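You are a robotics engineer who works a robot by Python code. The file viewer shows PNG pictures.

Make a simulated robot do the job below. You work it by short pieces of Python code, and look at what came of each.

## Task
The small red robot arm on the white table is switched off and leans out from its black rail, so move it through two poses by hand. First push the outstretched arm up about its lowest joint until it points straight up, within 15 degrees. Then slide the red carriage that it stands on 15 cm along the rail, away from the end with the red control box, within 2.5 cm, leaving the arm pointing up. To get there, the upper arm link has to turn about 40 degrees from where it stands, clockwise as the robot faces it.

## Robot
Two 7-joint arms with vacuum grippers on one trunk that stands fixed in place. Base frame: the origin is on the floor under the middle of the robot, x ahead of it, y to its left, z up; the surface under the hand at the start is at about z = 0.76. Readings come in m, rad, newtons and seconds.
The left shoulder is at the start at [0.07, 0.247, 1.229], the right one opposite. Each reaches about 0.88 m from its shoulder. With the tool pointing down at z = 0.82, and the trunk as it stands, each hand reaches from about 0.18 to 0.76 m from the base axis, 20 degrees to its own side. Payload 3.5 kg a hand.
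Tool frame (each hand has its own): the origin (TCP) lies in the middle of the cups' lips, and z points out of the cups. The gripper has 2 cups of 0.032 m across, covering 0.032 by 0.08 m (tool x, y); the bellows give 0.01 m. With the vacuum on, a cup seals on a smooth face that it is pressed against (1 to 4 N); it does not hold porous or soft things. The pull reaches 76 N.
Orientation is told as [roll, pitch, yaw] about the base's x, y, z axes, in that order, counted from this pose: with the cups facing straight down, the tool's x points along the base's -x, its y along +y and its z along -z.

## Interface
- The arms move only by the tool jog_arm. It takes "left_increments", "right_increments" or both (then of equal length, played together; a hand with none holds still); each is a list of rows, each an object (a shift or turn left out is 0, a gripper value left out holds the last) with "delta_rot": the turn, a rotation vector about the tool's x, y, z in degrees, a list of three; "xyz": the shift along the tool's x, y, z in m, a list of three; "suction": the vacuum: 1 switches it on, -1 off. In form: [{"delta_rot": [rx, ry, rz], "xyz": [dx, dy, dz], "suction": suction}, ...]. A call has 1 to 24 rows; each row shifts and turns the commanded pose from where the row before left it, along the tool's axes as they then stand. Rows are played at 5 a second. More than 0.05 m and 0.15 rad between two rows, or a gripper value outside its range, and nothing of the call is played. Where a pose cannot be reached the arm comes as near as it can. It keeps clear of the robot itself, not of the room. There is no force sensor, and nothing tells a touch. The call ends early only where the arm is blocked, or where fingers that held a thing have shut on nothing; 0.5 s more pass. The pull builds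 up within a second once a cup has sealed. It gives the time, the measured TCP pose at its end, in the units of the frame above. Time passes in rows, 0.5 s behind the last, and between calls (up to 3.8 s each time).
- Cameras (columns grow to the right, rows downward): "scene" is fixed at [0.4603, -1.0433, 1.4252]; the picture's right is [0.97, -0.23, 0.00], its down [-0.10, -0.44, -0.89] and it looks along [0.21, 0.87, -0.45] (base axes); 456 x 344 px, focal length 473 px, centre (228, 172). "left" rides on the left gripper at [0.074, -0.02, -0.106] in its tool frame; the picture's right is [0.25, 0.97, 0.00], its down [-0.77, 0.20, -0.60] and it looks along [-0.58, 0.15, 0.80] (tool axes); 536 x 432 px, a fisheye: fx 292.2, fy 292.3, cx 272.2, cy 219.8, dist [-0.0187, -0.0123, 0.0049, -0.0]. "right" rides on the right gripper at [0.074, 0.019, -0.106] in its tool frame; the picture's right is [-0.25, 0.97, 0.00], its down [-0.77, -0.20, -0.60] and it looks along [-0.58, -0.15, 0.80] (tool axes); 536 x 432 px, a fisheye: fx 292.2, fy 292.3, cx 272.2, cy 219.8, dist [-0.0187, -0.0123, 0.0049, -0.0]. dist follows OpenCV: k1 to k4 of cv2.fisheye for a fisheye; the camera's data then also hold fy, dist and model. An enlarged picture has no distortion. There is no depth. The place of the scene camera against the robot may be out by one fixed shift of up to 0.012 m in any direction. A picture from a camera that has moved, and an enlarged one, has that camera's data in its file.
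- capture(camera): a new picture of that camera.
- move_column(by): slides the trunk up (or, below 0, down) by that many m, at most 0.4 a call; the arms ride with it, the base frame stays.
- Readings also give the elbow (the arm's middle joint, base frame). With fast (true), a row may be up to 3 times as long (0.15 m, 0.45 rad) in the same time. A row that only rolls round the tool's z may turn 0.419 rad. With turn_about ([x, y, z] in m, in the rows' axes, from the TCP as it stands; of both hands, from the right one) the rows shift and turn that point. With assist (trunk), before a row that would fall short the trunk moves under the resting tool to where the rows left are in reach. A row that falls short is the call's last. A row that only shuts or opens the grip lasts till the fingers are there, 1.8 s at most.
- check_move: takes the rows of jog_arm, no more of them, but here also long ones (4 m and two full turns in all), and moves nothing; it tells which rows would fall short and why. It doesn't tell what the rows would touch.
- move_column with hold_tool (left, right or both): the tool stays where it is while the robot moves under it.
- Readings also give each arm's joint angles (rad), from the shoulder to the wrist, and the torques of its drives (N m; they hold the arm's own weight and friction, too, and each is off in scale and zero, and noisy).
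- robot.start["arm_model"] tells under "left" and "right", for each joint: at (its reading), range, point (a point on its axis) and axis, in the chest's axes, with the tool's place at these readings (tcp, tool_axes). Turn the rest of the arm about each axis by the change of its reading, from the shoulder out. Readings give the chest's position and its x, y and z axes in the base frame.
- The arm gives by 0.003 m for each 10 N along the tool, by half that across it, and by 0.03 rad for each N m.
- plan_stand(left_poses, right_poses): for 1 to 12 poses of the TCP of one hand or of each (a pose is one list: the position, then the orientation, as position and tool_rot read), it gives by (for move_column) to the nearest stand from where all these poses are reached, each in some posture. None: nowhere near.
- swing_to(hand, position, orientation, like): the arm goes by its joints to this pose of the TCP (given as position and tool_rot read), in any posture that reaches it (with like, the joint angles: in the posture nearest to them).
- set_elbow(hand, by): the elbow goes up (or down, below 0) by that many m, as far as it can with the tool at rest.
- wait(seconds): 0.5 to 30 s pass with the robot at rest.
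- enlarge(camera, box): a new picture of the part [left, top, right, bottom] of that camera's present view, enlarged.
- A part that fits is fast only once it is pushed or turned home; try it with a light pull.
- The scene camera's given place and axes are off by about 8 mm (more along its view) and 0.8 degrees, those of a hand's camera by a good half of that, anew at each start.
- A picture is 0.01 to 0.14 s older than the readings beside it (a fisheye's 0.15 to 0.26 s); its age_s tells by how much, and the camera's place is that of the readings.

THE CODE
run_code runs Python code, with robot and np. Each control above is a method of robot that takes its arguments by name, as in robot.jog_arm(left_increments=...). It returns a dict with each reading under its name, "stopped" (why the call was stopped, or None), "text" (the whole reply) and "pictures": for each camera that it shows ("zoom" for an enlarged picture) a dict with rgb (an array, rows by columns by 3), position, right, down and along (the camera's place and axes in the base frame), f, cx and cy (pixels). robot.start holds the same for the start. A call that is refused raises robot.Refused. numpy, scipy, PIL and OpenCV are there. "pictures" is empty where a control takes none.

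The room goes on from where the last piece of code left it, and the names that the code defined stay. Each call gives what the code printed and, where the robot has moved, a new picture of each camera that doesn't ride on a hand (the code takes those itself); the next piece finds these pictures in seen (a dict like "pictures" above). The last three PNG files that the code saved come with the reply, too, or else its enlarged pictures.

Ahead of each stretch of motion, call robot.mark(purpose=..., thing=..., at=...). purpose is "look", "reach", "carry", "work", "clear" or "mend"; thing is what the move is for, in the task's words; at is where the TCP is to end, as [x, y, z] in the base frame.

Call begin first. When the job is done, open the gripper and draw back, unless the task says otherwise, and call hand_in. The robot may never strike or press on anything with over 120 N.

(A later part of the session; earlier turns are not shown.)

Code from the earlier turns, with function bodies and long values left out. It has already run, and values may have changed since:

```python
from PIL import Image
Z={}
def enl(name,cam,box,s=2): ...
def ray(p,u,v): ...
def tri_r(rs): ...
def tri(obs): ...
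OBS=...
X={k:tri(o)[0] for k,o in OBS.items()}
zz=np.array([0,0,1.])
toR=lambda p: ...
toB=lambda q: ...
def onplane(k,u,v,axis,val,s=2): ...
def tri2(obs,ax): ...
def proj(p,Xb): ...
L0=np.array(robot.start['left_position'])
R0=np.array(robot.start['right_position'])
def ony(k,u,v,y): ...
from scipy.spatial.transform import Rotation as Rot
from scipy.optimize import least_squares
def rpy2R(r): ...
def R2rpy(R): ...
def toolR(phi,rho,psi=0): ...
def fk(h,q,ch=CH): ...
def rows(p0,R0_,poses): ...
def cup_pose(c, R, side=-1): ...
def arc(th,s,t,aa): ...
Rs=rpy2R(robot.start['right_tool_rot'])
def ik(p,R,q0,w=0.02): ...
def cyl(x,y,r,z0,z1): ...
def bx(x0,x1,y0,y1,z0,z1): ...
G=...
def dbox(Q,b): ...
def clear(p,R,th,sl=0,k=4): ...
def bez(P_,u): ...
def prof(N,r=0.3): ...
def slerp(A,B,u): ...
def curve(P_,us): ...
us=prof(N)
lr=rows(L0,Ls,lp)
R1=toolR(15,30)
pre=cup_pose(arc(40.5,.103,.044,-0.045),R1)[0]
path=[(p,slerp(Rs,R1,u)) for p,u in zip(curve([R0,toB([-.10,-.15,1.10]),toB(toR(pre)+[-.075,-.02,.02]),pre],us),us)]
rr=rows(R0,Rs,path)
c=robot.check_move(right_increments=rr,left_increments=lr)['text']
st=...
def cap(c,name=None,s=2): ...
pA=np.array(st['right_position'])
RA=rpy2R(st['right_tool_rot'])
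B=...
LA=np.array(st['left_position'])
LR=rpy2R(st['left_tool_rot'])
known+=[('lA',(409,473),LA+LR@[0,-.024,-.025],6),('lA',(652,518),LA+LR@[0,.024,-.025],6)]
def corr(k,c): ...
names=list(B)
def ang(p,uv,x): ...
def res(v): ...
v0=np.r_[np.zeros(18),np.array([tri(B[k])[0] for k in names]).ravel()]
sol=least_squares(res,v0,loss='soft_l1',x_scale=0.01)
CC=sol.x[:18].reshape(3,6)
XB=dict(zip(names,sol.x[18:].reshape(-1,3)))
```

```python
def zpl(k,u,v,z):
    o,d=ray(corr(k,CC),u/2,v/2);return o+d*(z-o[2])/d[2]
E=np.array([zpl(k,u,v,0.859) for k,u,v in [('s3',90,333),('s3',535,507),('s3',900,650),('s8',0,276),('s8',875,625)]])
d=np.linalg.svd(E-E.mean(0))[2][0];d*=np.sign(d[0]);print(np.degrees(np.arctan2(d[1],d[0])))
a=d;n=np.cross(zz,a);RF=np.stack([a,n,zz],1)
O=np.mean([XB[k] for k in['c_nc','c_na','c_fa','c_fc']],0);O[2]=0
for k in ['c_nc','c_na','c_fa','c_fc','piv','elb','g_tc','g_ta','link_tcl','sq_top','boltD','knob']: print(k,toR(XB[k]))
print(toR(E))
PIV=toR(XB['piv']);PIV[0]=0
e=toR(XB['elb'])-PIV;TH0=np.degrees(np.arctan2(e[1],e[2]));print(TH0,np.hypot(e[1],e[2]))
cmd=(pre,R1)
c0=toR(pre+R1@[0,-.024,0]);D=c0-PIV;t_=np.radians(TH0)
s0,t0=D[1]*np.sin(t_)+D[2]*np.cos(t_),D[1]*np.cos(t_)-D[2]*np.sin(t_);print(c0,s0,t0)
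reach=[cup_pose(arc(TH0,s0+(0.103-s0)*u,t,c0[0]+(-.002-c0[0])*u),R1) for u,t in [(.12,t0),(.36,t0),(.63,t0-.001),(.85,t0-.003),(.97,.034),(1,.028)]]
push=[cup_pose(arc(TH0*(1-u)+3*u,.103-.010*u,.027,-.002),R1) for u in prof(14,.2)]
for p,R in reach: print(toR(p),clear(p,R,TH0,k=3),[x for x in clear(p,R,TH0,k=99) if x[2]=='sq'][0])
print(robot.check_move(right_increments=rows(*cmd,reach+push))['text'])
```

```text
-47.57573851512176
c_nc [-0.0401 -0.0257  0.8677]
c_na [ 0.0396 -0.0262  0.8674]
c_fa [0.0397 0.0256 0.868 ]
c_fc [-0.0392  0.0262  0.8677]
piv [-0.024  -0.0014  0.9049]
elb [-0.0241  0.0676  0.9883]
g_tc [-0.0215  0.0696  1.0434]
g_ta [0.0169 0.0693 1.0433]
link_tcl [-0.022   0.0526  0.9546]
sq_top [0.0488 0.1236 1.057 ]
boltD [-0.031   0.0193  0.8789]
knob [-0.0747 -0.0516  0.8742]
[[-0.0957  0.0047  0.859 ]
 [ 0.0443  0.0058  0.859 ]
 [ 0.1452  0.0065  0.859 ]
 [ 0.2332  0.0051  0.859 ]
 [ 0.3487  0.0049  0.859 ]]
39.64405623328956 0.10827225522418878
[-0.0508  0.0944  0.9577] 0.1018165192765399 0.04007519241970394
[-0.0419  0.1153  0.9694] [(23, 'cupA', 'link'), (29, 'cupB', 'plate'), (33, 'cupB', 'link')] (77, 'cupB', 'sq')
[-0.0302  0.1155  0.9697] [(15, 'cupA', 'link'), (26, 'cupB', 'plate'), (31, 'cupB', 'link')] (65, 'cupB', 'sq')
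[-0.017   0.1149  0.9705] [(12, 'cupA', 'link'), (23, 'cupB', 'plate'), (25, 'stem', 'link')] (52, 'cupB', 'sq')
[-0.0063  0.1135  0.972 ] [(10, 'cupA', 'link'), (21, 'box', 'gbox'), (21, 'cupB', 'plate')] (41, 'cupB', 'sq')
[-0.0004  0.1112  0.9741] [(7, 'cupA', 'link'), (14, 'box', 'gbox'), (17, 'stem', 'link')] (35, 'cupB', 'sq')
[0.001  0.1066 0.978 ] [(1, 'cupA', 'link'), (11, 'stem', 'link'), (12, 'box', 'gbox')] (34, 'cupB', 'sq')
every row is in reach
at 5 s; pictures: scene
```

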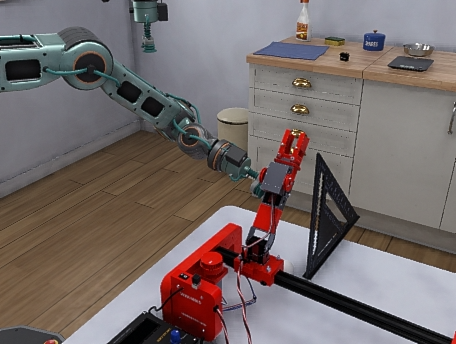

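```python
def go(poses,purpose,thing,at=None):
    global cmd,st
    robot.mark(purpose=purpose,thing=thing,at=(poses[-1][0] if at is None else at).tolist())
    st=robot.jog_arm(right_increments=rows(*cmd,poses));cmd=poses[-1]
    p=np.array(st['right_position']);R=rpy2R(st['right_tool_rot'])
    print('t',st['t'],'stopped',st['stopped'],'err mm',1000*(p-cmd[0])@RF,'rot',Rot.from_matrix(cmd[1].T@R).as_rotvec(),'tau',st['right_joint torques'])
    return st['stopped'] is None
def pp(th): return cup_pose(arc(th,.093+.010*th/TH0,.027,-.002),R1)
if go(reach,'reach','outstretched red arm'):
    go([pp(th) for th in (38,35.5,32.5,29.5,27,25)],'work','outstretched red arm',pp(0)[0])
enl('lB1','left',[5,105,110,265]);enl('sB1','scene',[190,110,340,295]);cap('right','rB');
```

```text
t 6.4 stopped None err mm [-0.4867  1.6692 -1.5527] rot [-0.002   0.0028 -0.0028] tau [22.35, 2.18, 0.28, -4.26, 1.04, 0.45, 0.01]
t 8.0 stopped None err mm [-2.1717  3.3197 -3.196 ] rot [-0.005   0.0047  0.0007] tau [22.54, 4.03, -0.6, -3.03, 2.16, 0.1, -0.09]
lB1 (536, 536, 3) {'f': 608.7, 'cx': 918.0, 'cy': 393.9}
sB1 (344, 456, 3) {'f': 878.7, 'cx': 159.2, 'cy': 115.3}
at 8 s; pictures: scene, lB1.png, sB1.png, rB.png
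```

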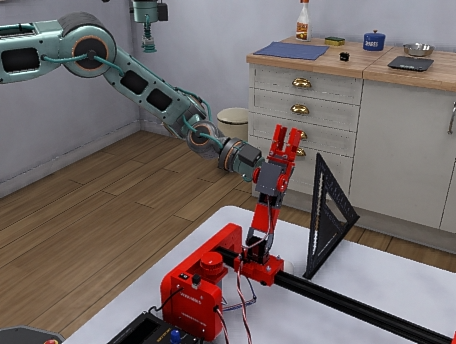

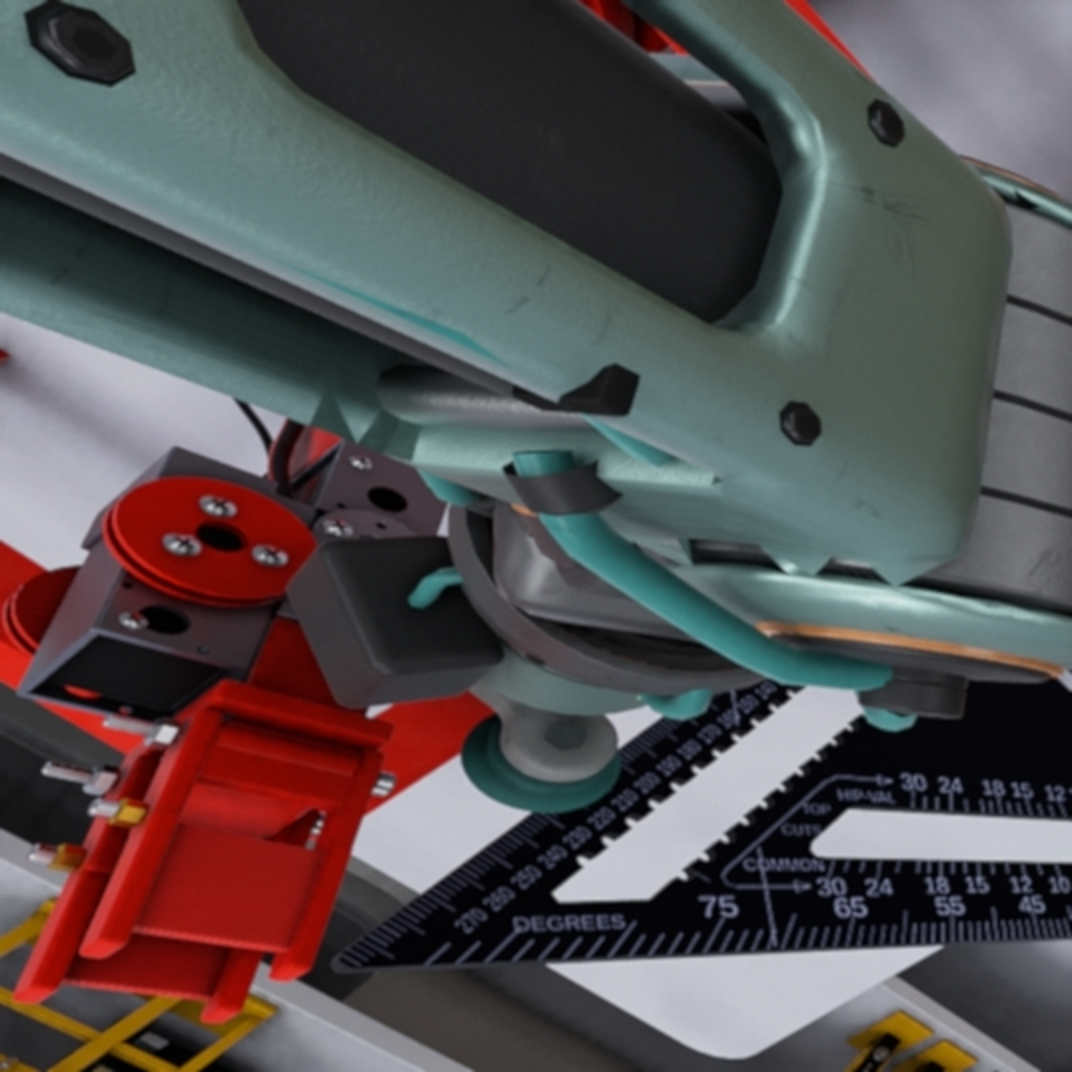

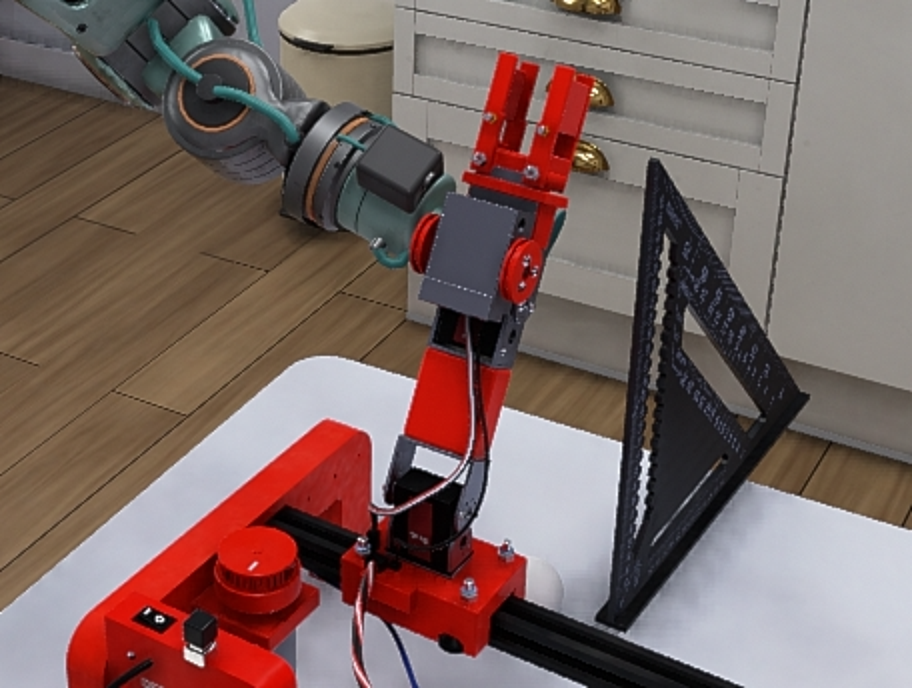

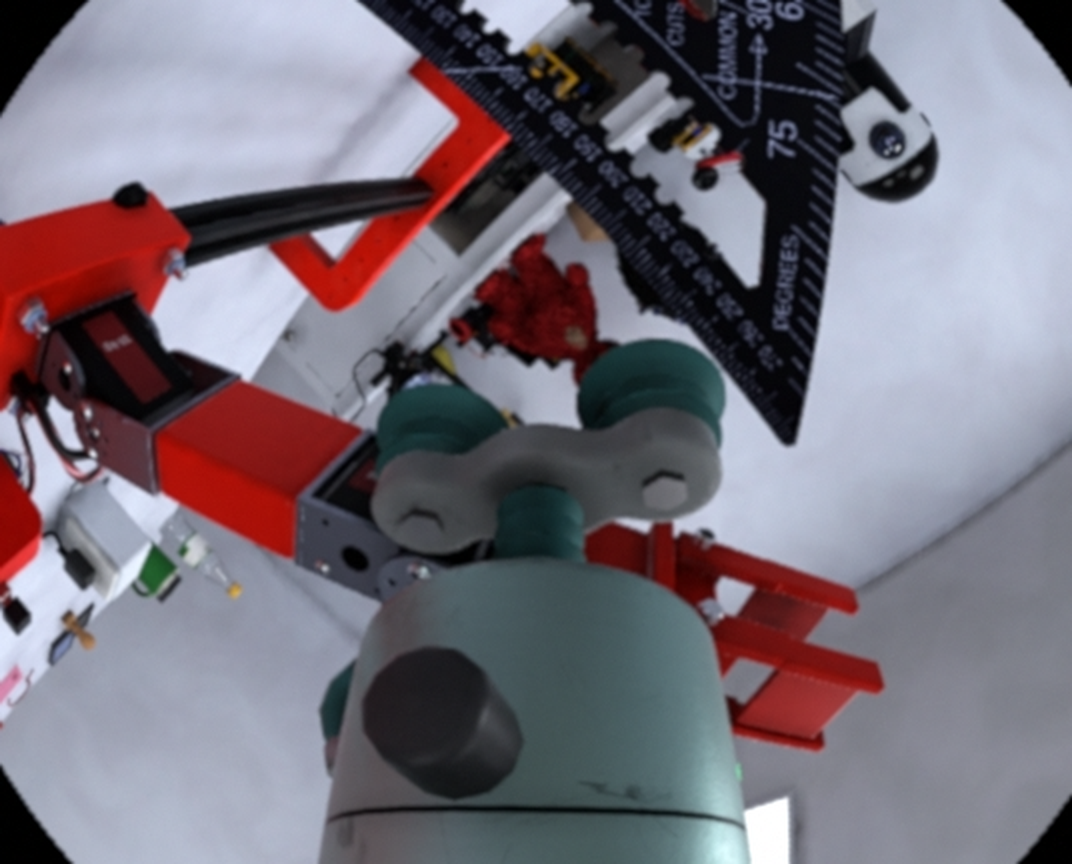

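```python
def tric(obs): return tri_r([ray(corr(k,CC),u/2,v/2) for k,(u,v) in obs.items()])
def angle(k,x):
    e0=toR(XB[k])-PIV;e=toR(x)-PIV
    return TH0+np.degrees(np.arctan2(e[1],e[2])-np.arctan2(e0[1],e0[2])),1000*(np.hypot(e[1],e[2])-np.hypot(e0[1],e0[2])),1000*(e[0]-e0[0])
for k,o in dict(gold_c=dict(sB1=(489,118),lB1=(98,810)),gold_a=dict(sB1=(541,131),lB1=(36,853)),g_tc=dict(sB1=(448,194),lB1=(96,632)),escrew=dict(lB1=(360,462),rB=(322,568))).items():
    x,e=tric(o);print(k,angle(k,x),e)
for k in ['boltB','boltC','c_na','knob','sq_top']: print(k,2*proj(corr('sB1',CC),XB[k]))
```

```text
gold_c (np.float64(28.48460404515582), np.float64(0.23342432153203307), np.float64(-0.726490825537867)) [np.float64(0.3), np.float64(0.3)]
gold_a (np.float64(28.399320993149978), np.float64(0.14141137095588507), np.float64(-0.9312865184455729)) [np.float64(0.0), np.float64(0.0)]
g_tc (np.float64(28.365917985296775), np.float64(-0.4342496573777055), np.float64(0.041216552427017494)) [np.float64(0.9), np.float64(0.9)]
escrew (np.float64(27.983186898875424), np.float64(0.13887066097781342), np.float64(-1.318998319087685)) [np.float64(0.8), np.float64(0.8)]
boltB [470.4551 581.8736]
boltC [506.3229 541.2195]
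c_na [477.1205 612.774 ]
knob [257.8699 549.5455]
sq_top [651.8977 161.5445]
at 8 s; pictures: none, as the robot has not moved
```

```python
ps=[pp(25-28*u) for u in prof(10,.2)]
c=robot.check_move(right_increments=rows(*cmd,ps))['text'];print(c)
if 'every row' in c: go(ps,'work','outstretched red arm')
enl('sC1','scene',[190,110,340,295]);cap('right','rC');cap('left','lC');
```

```text
every row is in reach
t 10.2 stopped None err mm [ 0.0454  3.0594 -0.4347] rot [-0.0001  0.0033 -0.0008] tau [20.32, 4.47, -0.42, -2.16, 1.79, -0.09, 0.0]
sC1 (344, 456, 3) {'f': 878.7, 'cx': 159.2, 'cy': 115.3}
at 10 s; pictures: scene, sC1.png, rC.png, lC.png
```

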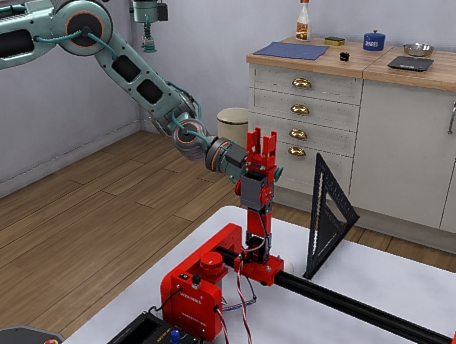

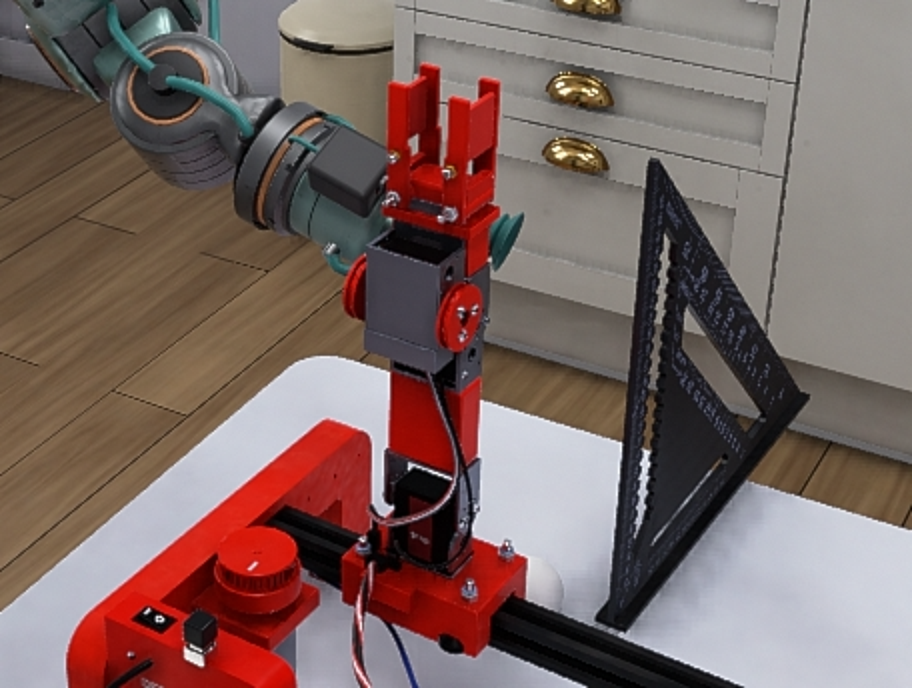

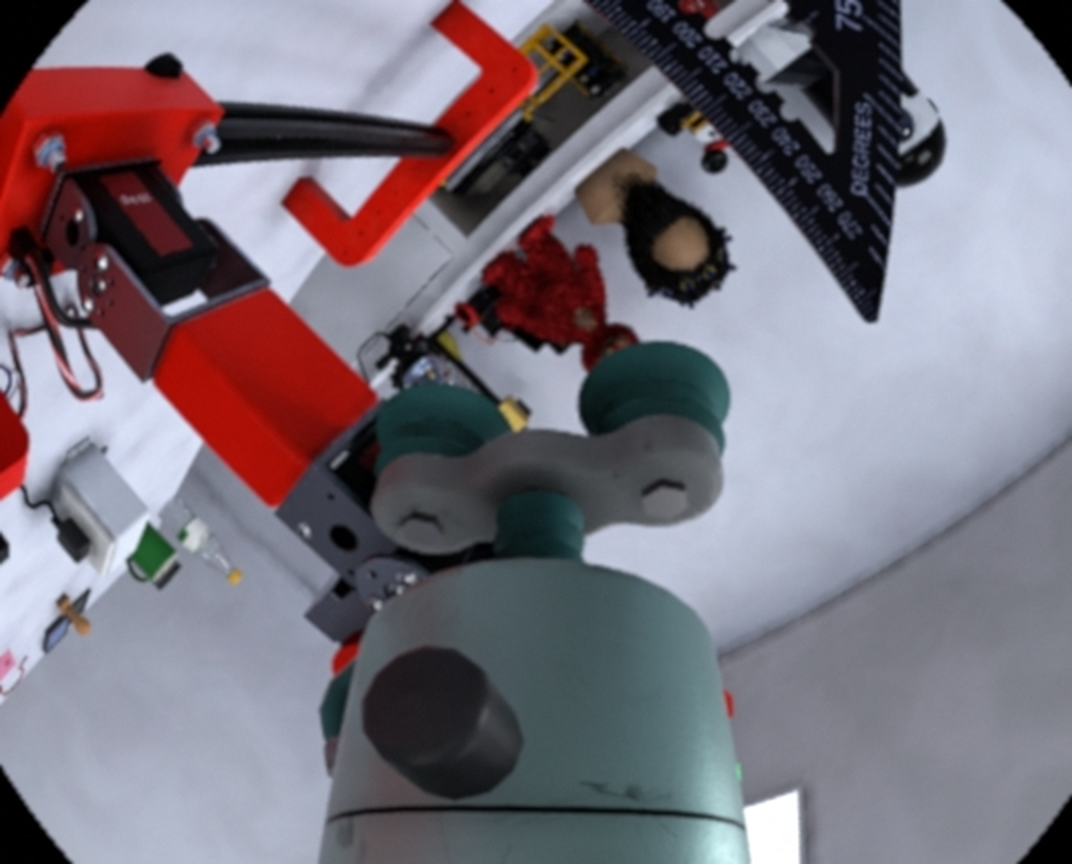

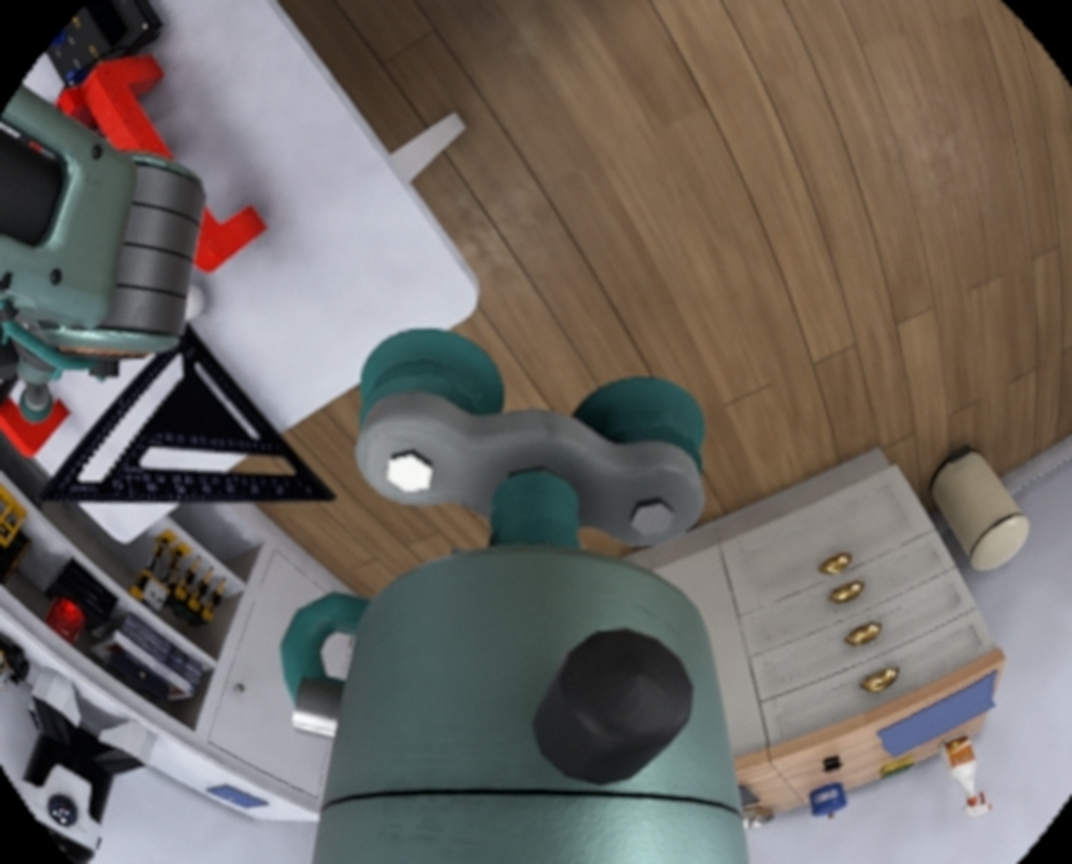

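```python
def apl(k,u,v,ax,val):
    o,d=ray(corr(k,CC),u/2,v/2);o=toR(o);d=d@RF;return toB(o+d*(val-o[ax])/d[ax])
for k,kk,uv in [('gold_a','sC1',(445,175)),('g_tc','sC1',(367,246)),('g_ta','sC1',(440,265)),('escrew','rC',(304,529))]:
    print(k,angle(k,apl(kk,*uv,0,toR(XB[k])[0])))
def clear(p,R,th=0,sl=0):
    res={};t_=np.radians(th)
    for g,pts in G.items():
        Q=toR(p+pts@R.T);Qc=Q-[sl,0,0];D=Qc-PIV
        Ql=np.c_[D[:,0],D[:,1]*np.sin(t_)+D[:,2]*np.cos(t_),D[:,1]*np.cos(t_)-D[:,2]*np.sin(t_)]
        for nm,QQ,b in [('frame',Q,(-.127,-.096,-.15,.105,.76,.864)),('knob',Q,(-.096,-.052,-.074,-.03,.84,.875)),('cbox',Q,(-.1,-.01,-.15,-.1,.76,.89)),('rail',Q,(-.1,.35,-.015,.006,.839,.859)),('sq',Q,(.044,.054,.119,.42,.76,1.06)),
           ('carr',Qc,(-.0395,.0395,-.026,.026,.84,.868)),('bolt',Qc,(-.035,-.027,.015,.023,.868,.879)),('servo',Qc,(-.024,.018,-.014,.011,.868,.92)),('link',Ql,(-.024,.018,-.012,.225,-.013,.011)),('gbox',Ql,(-.032,.026,.095,.165,-.04,-.008))]:
            d=(round(1000*dbox(QQ,b)),g)
            if nm not in res or d<res[nm]: res[nm]=d
    return {k:v for k,v in res.items() if v[0]<60}
for phi,rho,psi in [(22,60,0),(22,60,10),(24,58,12),(25,55,15),(20,65,12)]:
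    R2=toolR(phi,rho,psi);print(phi,rho,psi)
    print('  ',clear(*cup_pose((-.041,.024,.868),R2)))
    print('  ',clear(*cup_pose((.02,.024,.868),R2),sl=.05))
    print('  ',clear(*cup_pose((.122,.024,.868),R2),sl=.15))
```

```text
gold_a (np.float64(-0.46285511799372614), np.float64(2.4379726253001), np.float64(-6.938893903907228e-15))
g_tc (np.float64(0.15176769385816868), np.float64(0.9588497471606505), np.float64(-2.0816681711721685e-14))
g_ta (np.float64(0.38537761446866625), np.float64(2.6511905213018325), np.float64(7.28583859910259e-14))
escrew (np.float64(-2.4135357385207783), np.float64(0.6345602696975483), np.float64(0.0))
22 60 0
   {'frame': (7, 'hose'), 'knob': (39, 'cupA'), 'rail': (4, 'cupA'), 'carr': (1, 'cupA'), 'bolt': (1, 'cupA'), 'servo': (13, 'cupA'), 'link': (18, 'cupA')}
   {'frame': (18, 'wr'), 'knob': (37, 'wr'), 'rail': (4, 'cupA'), 'sq': (56, 'cupB'), 'carr': (-7, 'cupA'), 'bolt': (-4, 'cupA'), 'servo': (2, 'cupA'), 'link': (13, 'cupA')}
   {'frame': (46, 'wr'), 'knob': (43, 'wr'), 'rail': (4, 'cupA'), 'sq': (6, 'cam'), 'carr': (-8, 'cupA'), 'bolt': (-4, 'cupA'), 'servo': (1, 'cupA'), 'link': (13, 'cupA')}
22 60 10
   {'frame': (8, 'hose'), 'knob': (31, 'hose'), 'rail': (4, 'cupA'), 'carr': (0, 'cupA'), 'bolt': (0, 'cupA'), 'servo': (11, 'cupA'), 'link': (18, 'cupA')}
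   {'frame': (10, 'cam'), 'knob': (24, 'wr'), 'rail': (4, 'cupA'), 'sq': (55, 'cupB'), 'carr': (-8, 'cupA'), 'bolt': (-3, 'cupA'), 'servo': (1, 'cupA'), 'link': (13, 'cupA')}
   {'frame': (47, 'wr'), 'knob': (29, 'wr'), 'rail': (4, 'cupA'), 'sq': (25, 'cam'), 'carr': (-10, 'cupA'), 'bolt': (-3, 'cupA'), 'servo': (-1, 'cupA'), 'link': (13, 'cupA')}
24 58 12
   {'frame': (10, 'hose'), 'knob': (29, 'hose'), 'rail': (4, 'cupA'), 'carr': (-1, 'cupA'), 'bolt': (0, 'cupA'), 'servo': (11, 'cupA'), 'link': (18, 'cupA')}
   {'frame': (11, 'cam'), 'knob': (25, 'wr'), 'rail': (4, 'cupA'), 'sq': (53, 'cupB'), 'carr': (-8, 'cupA'), 'bolt': (-3, 'cupA'), 'servo': (0, 'cupA'), 'link': (13, 'cupA')}
   {'frame': (53, 'wr'), 'knob': (33, 'wr'), 'rail': (4, 'cupA'), 'sq': (29, 'cam'), 'carr': (-9, 'cupA'), 'bolt': (-3, 'cupA'), 'servo': (-1, 'cupA'), 'link': (13, 'cupA')}
25 55 15
   {'frame': (12, 'hose'), 'knob': (26, 'hose'), 'rail': (4, 'cupA'), 'carr': (-1, 'cupA'), 'bolt': (0, 'cupA'), 'servo': (10, 'cupA'), 'link': (17, 'cupA')}
   {'frame': (8, 'cam'), 'knob': (24, 'wr'), 'rail': (4, 'cupA'), 'sq': (52, 'cupB'), 'carr': (-8, 'cupA'), 'bolt': (-3, 'cupA'), 'servo': (0, 'cupA'), 'link': (13, 'cupA'), 'gbox': (58, 'box')}
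   {'frame': (56, 'wr'), 'knob': (33, 'wr'), 'rail': (4, 'cupA'), 'sq': (36, 'cam'), 'carr': (-10, 'cupA'), 'bolt': (-3, 'cupA'), 'servo': (-1, 'cupA'), 'link': (13, 'cupA'), 'gbox': (57, 'box')}
20 65 12
   {'frame': (6, 'hose'), 'knob': (30, 'hose'), 'rail': (4, 'cupA'), 'carr': (-1, 'cupA'), 'bolt': (1, 'cupA'), 'servo': (11, 'cupA'), 'link': (18, 'cupA')}
   {'frame': (14, 'wr'), 'knob': (18, 'wr'), 'cbox': (58, 'wr'), 'rail': (4, 'cupA'), 'sq': (59, 'cupB'), 'carr': (-9, 'cupA'), 'bolt': (-3, 'cupA'), 'servo': (1, 'cupA'), 'link': (13, 'cupA')}
   {'frame': (41, 'wr'), 'knob': (22, 'wr'), 'cbox': (57, 'wr'), 'rail': (4, 'cupA'), 'sq': (29, 'cam'), 'carr': (-10, 'cupA'), 'bolt': (-3, 'cupA'), 'servo': (-1, 'cupA'), 'link': (13, 'cupA')}
at 10 s; pictures: none, as the robot has not moved
```

```python
R2=toolR(26,60,13)
c0=toR(cmd[0]+cmd[1]@[0,-.024,0]);c1=np.array([-.050,.0255,.868])
us2=prof(14,.25)
cs=curve([c0,c0+[-.015,.04,0],[-.075,.035,.99],[-.072,.028,.89],c1],us2)
ps=[cup_pose(c,slerp(R1,R2,np.clip((u-.05)/.85,0,1))) for c,u in zip(cs,us2)]
ok=True
for i,(c,(p,R)) in enumerate(zip(cs,ps)):
    cl=clear(p,R);print(c,cl)
    if i>1 and min(v[0] for v in cl.values())<4: ok=False
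c=robot.check_move(right_increments=rows(*cmd,ps+[cup_pose((.125,.025,.867),R2)]))['text'];print(c,ok)
if ok and 'every row' in c:
    go(ps,'reach','red carriage')
    enl('sD1','scene',[170,180,310,300]);cap('right','rD');
```

```text
[-0.0029  0.0229  0.9984] {'sq': (56, 'cupB'), 'link': (-3, 'cupA'), 'gbox': (16, 'cupA')}
[-0.0064  0.0289  0.9982] {'sq': (54, 'cupB'), 'link': (3, 'cupA'), 'gbox': (22, 'cupA')}
[-0.015   0.0366  0.9965] {'sq': (58, 'cupB'), 'link': (11, 'cupA'), 'gbox': (30, 'cupA')}
[-0.0291  0.0412  0.9898] {'link': (16, 'cupA'), 'gbox': (35, 'cupA')}
[-0.0415  0.0412  0.9791] {'servo': (55, 'cupA'), 'link': (22, 'cupA'), 'gbox': (40, 'cupA')}
[-0.0508  0.0392  0.9657] {'servo': (49, 'cupA'), 'link': (28, 'cupA'), 'gbox': (46, 'cupA')}
[-0.0572  0.0366  0.9508] {'servo': (43, 'cupA'), 'link': (32, 'cupA'), 'gbox': (56, 'cupA')}
[-0.0612  0.0339  0.9351] {'carr': (59, 'cupA'), 'bolt': (53, 'cupA'), 'servo': (39, 'cupA'), 'link': (34, 'cupA')}
[-0.0628  0.0315  0.9189] {'frame': (48, 'cupA'), 'rail': (50, 'cupA'), 'carr': (47, 'cupA'), 'bolt': (42, 'cupA'), 'servo': (35, 'cupA'), 'link': (34, 'cupA')}
[-0.0623  0.0293  0.9027] {'frame': (35, 'cupA'), 'knob': (49, 'cupA'), 'rail': (34, 'cupA'), 'carr': (35, 'cupA'), 'bolt': (33, 'cupA'), 'servo': (33, 'cupA'), 'link': (33, 'cupA')}
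[-0.0594  0.0274  0.8866] {'frame': (24, 'cupA'), 'knob': (40, 'hose'), 'rail': (19, 'cupA'), 'carr': (23, 'cupA'), 'bolt': (22, 'cupA'), 'servo': (29, 'cupA'), 'link': (29, 'cupA')}
[-0.0553  0.0263  0.8757] {'frame': (15, 'hose'), 'knob': (35, 'hose'), 'rail': (10, 'cupA'), 'carr': (14, 'cupA'), 'bolt': (14, 'cupA'), 'servo': (25, 'cupA'), 'link': (26, 'cupA')}
[-0.0516  0.0257  0.8697] {'frame': (9, 'hose'), 'knob': (33, 'hose'), 'rail': (6, 'cupA'), 'carr': (8, 'cupA'), 'bolt': (9, 'cupA'), 'servo': (21, 'cupA'), 'link': (25, 'cupA')}
[-0.05    0.0255  0.868 ] {'frame': (7, 'hose'), 'knob': (32, 'hose'), 'rail': (6, 'cupA'), 'carr': (6, 'cupA'), 'bolt': (7, 'cupA'), 'servo': (19, 'cupA'), 'link': (24, 'cupA')}
every row is in reach True
t 13.5 stopped None err mm [ 0.1498  0.8229 -0.7811] rot [ 0.0007 -0.0011 -0.0027] tau [20.72, 2.81, 1.99, -2.12, 0.92, 0.34, -0.09]
sD1 (344, 456, 3) {'f': 1354.7, 'cx': 193.6, 'cy': -22.9}
at 13 s; pictures: scene, sD1.png, rD.png
```

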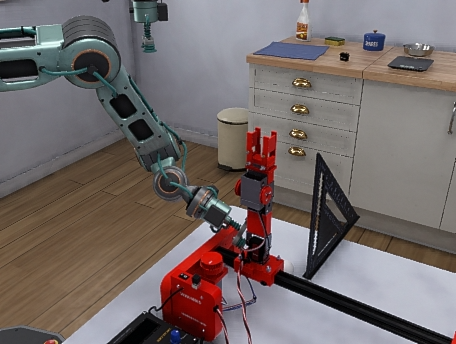

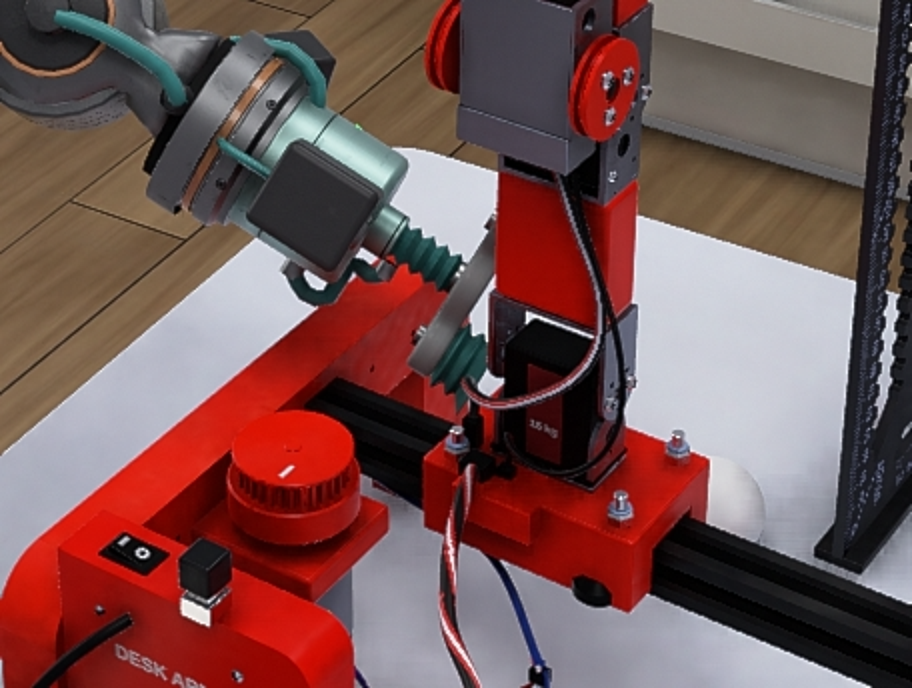

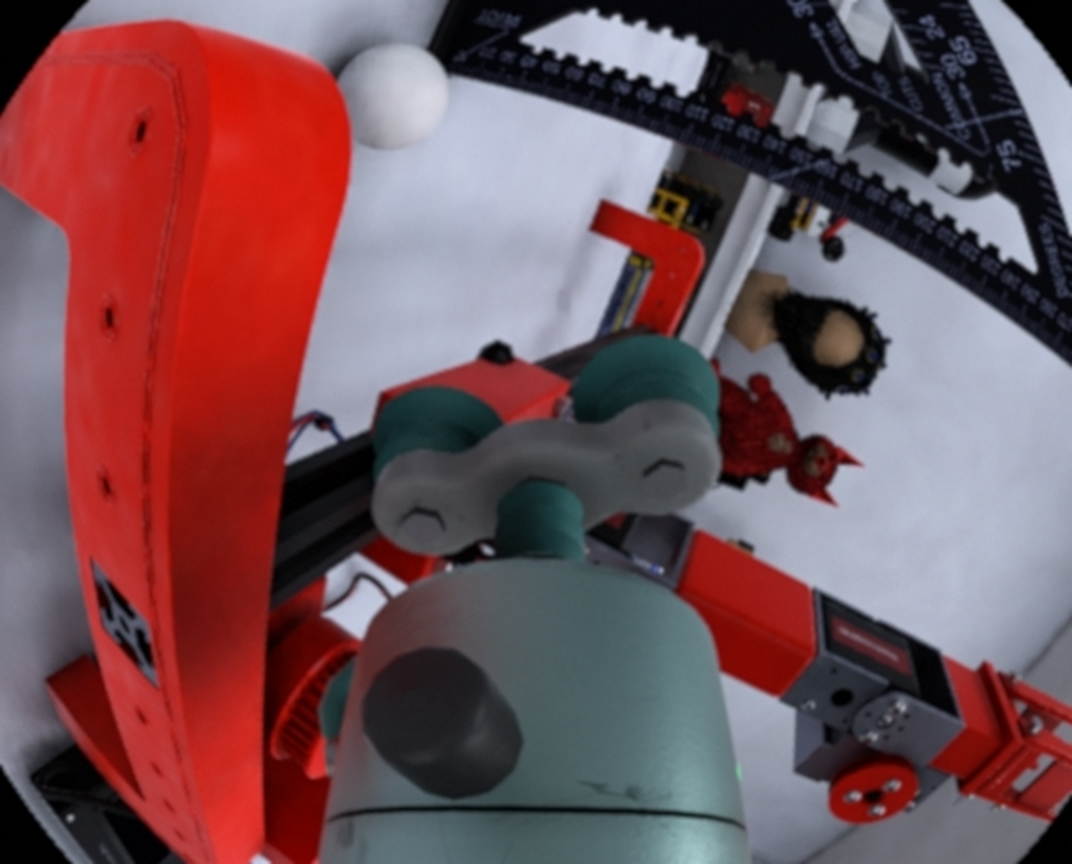

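```python
c2=np.array([0.002,.0245,.8675])
ps=[cup_pose([c1[0]+(c2[0]-c1[0])*u,c2[1],c2[2]],R2) for u in prof(8,.25)]
go(ps,'work','red carriage',cup_pose([.118,c2[1],c2[2]],R2)[0])
enl('sE1','scene',[190,190,330,310]);cap('right','rE');
```

```text
t 15.6 stopped None err mm [-2.3392  2.6345 -0.9811] rot [ 0.0017 -0.0007 -0.0018] tau [20.56, 4.17, 0.6, -2.96, 1.35, 0.19, -0.13]
sE1 (344, 456, 3) {'f': 1354.7, 'cx': 136.3, 'cy': -51.6}
at 16 s; pictures: scene, sE1.png, rE.png
```

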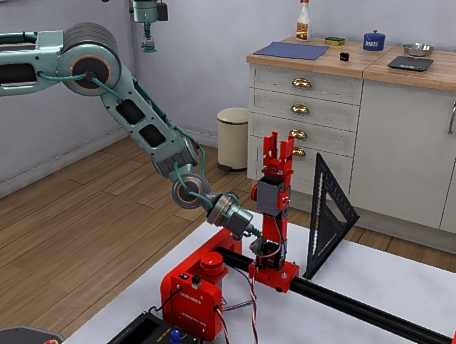

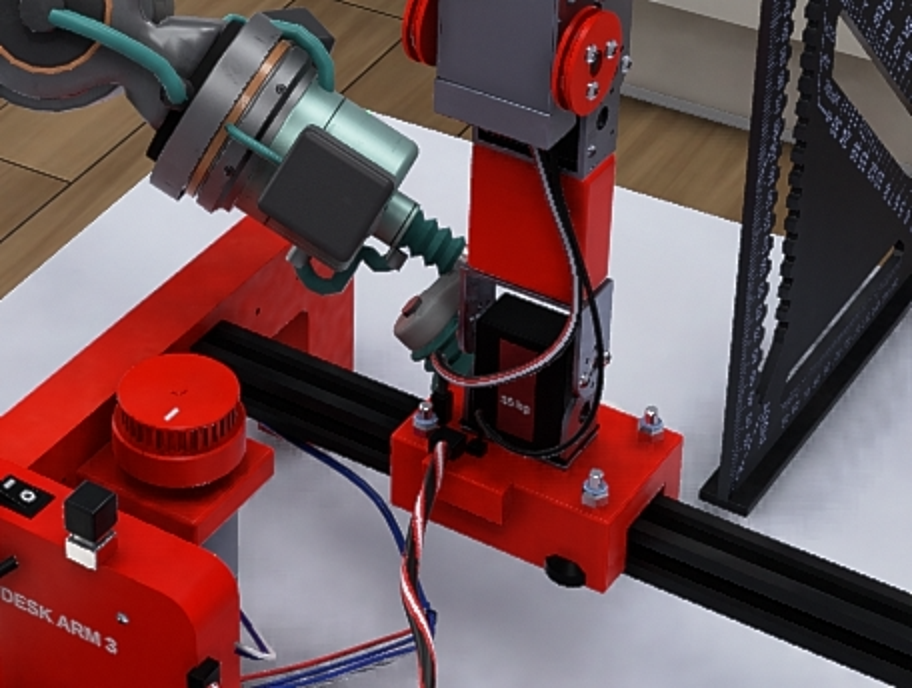

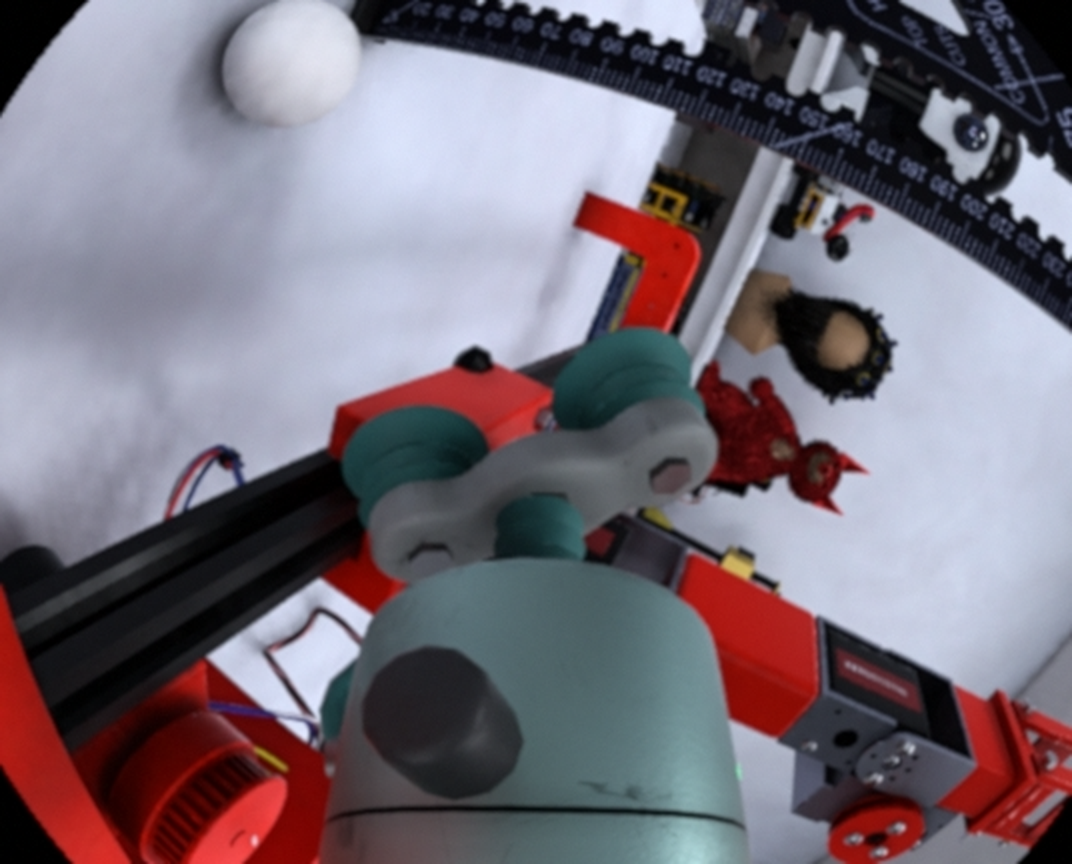

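```python
def slide(k,kk,uv):
    p=corr(kk,CC);s=least_squares(lambda s:2*proj(p,XB[k]+a*s[0])-uv,[0.]);return round(s.x[0],4),s.fun.round(1)
for k,uv in dict(boltA=(425,405),boltB=(596,473),boltC=(651,410),c_na=(610,521),c_fa=(683,435),knob=(180,391),knobmark=(171,414)).items(): print(k,slide(k,'sE1',uv))
```

```text
boltA (np.float64(0.0322), array([-0.2,  0.4]))
boltB (np.float64(0.032), array([-0.3,  0.7]))
boltC (np.float64(0.0327), array([ 0.2, -0.4]))
c_na (np.float64(0.0328), array([-1. ,  2.4]))
c_fa (np.float64(0.0332), array([-0.2,  0.4]))
knob (np.float64(0.0006), array([ 0.8, -1.9]))
knobmark (np.float64(-0.0005), array([ 0.5, -1.2]))
at 16 s; pictures: none, as the robot has not moved
```

```python
c3=c2+[.1175,0,0]
ps=[cup_pose(c2+(c3-c2)*u,R2) for u in prof(16,.22)]
print(clear(*ps[-1],sl=.15),clear(*ps[4],sl=.06))
c=robot.check_move(right_increments=rows(*cmd,ps))['text'];print(c)
if 'every row' in c: go(ps,'work','red carriage')
enl('sF1','scene',[195,125,405,335]);enl('sF2','scene',[290,255,390,335]);cap('right','rF');
```

```text
{'frame': (59, 'wr'), 'knob': (37, 'wr'), 'rail': (4, 'cupA'), 'sq': (29, 'cam'), 'carr': (-8, 'cupA'), 'bolt': (-3, 'cupA'), 'servo': (1, 'cupA'), 'link': (14, 'cupA'), 'gbox': (59, 'box')} {'frame': (18, 'cam'), 'knob': (25, 'wr'), 'rail': (4, 'cupA'), 'sq': (51, 'cupB'), 'carr': (-10, 'cupA'), 'bolt': (-3, 'cupA'), 'servo': (-1, 'cupA'), 'link': (14, 'cupA'), 'gbox': (58, 'box')}
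every row is in reach
t 19.2 stopped None err mm [-1.1452  2.8069 -1.3811] rot [ 0.0022 -0.0014 -0.0014] tau [23.08, 3.35, 0.26, -5.09, 0.72, 0.7, -0.09]
sF1 (344, 456, 3) {'f': 774.1, 'cx': 110.1, 'cy': 77.0}
sF2 (344, 456, 3) {'f': 2032.0, 'cx': -253.6, 'cy': -356.9}
at 19 s; pictures: scene, sF1.png, sF2.png, rF.png
```

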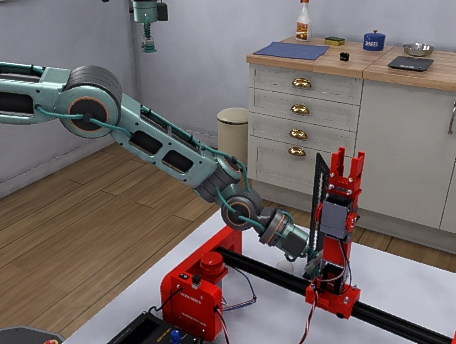

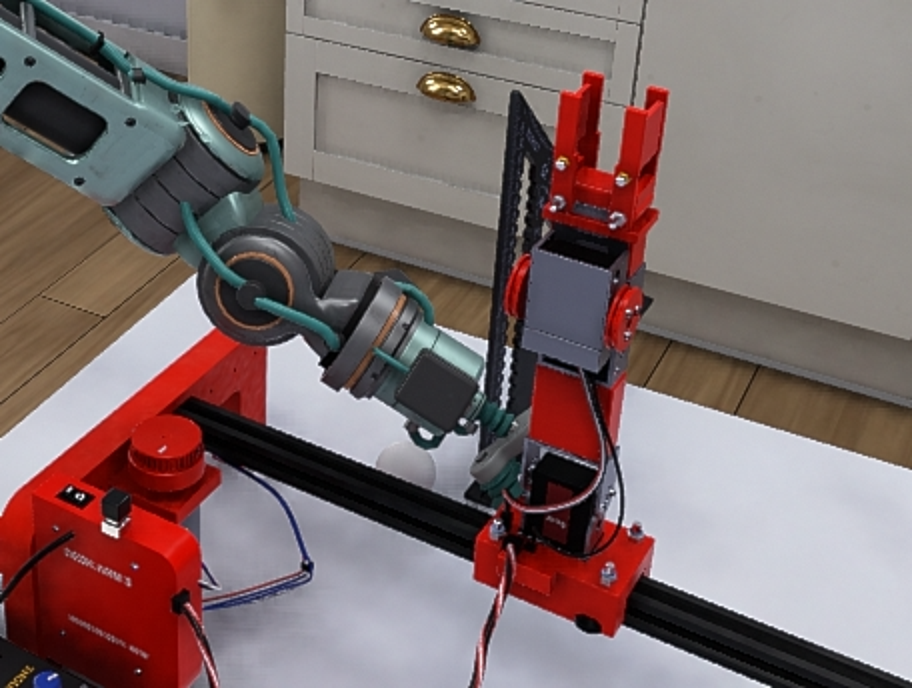

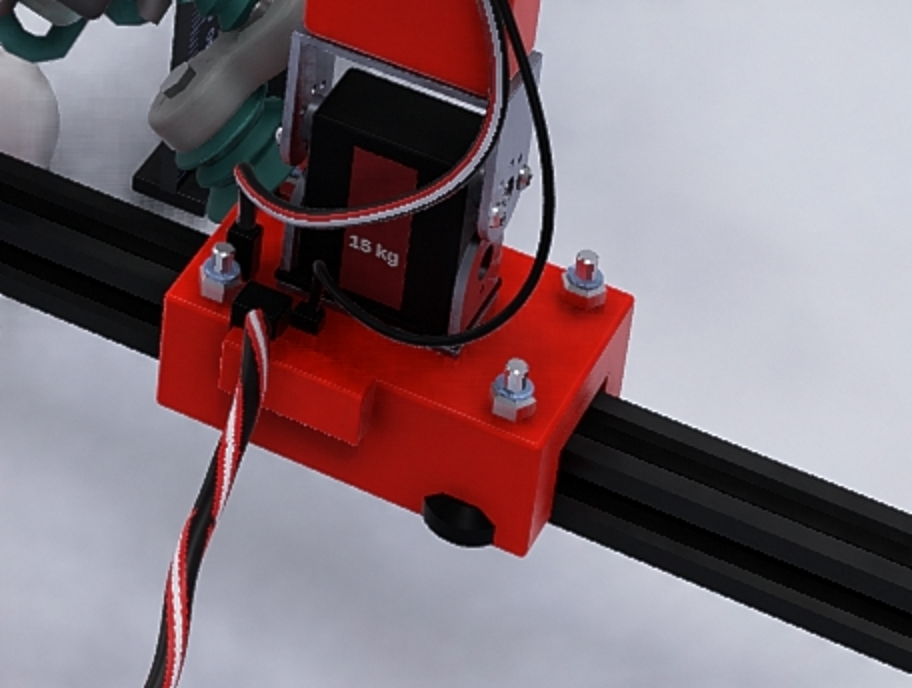

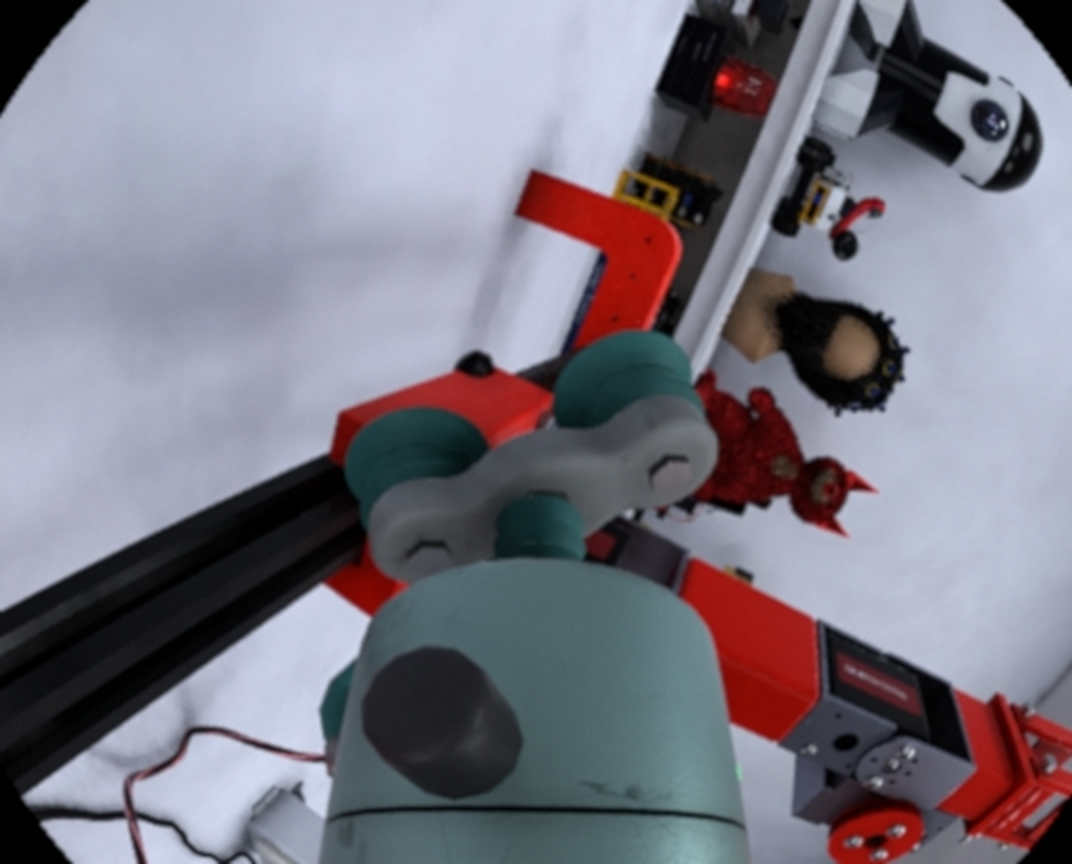

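```python
S=[slide(k,'sF2',uv) for k,uv in dict(boltA=(223,248),boltB=(517,365),boltC=(587,257)).items()];print(S)
SL=np.mean([s[0] for s in S])
if abs(SL-.15)<.01:
    cs=curve([c3,c3+[-.06,0,.005],c3+[-.14,-.01,.12]],prof(10,.3))
    ps=[cup_pose(c,R2) for c in cs]
    for p,R in ps: print(clear(p,R,sl=SL))
    c=robot.check_move(right_increments=rows(*cmd,ps))['text'];print(c)
    if 'every row' in c: go(ps,'clear','red carriage')
    enl('sG1','scene',[150,125,405,344]);enl('sG2','scene',[295,140,385,325]);cap('right','rG');
```

```text
[(np.float64(0.1509), array([-0.4,  1. ])), (np.float64(0.1505), array([-0.6,  1.5])), (np.float64(0.1512), array([ 0.3, -0.8]))]
{'frame': (58, 'wr'), 'knob': (36, 'wr'), 'rail': (5, 'cupA'), 'sq': (33, 'cam'), 'carr': (-5, 'cupA'), 'bolt': (-3, 'cupA'), 'servo': (5, 'cupA'), 'link': (15, 'cupA')}
{'frame': (55, 'wr'), 'knob': (34, 'wr'), 'rail': (6, 'cupA'), 'sq': (45, 'cam'), 'carr': (7, 'cupA'), 'bolt': (7, 'cupA'), 'servo': (18, 'cupA'), 'link': (21, 'cupA')}
{'frame': (51, 'cam'), 'knob': (36, 'wr'), 'rail': (12, 'cupA'), 'carr': (29, 'cupA'), 'bolt': (29, 'cupA'), 'servo': (38, 'cupA'), 'link': (38, 'cupA')}
{'frame': (55, 'cam'), 'knob': (50, 'wr'), 'rail': (25, 'cupA'), 'sq': (55, 'cupB'), 'carr': (56, 'cupA'), 'bolt': (56, 'cupA'), 'servo': (58, 'cupB'), 'link': (56, 'cupB')}
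{'rail': (42, 'cupA'), 'sq': (55, 'cupB')}
{'sq': (58, 'cupB')}
{}
{}
{}
{}
every row is in reach
t 21.5 stopped None err mm [ 0.0846  1.0433 -1.7811] rot [-0.0007  0.0001 -0.0023] tau [20.23, 1.69, 2.65, -2.36, 1.0, 0.39, 0.07]
sG1 (344, 456, 3) {'f': 742.3, 'cx': 150.2, 'cy': 73.8}
sG2 (344, 456, 3) {'f': 878.7, 'cx': 32.0, 'cy': 59.5}
at 21 s; pictures: scene, sG1.png, sG2.png, rG.png
```

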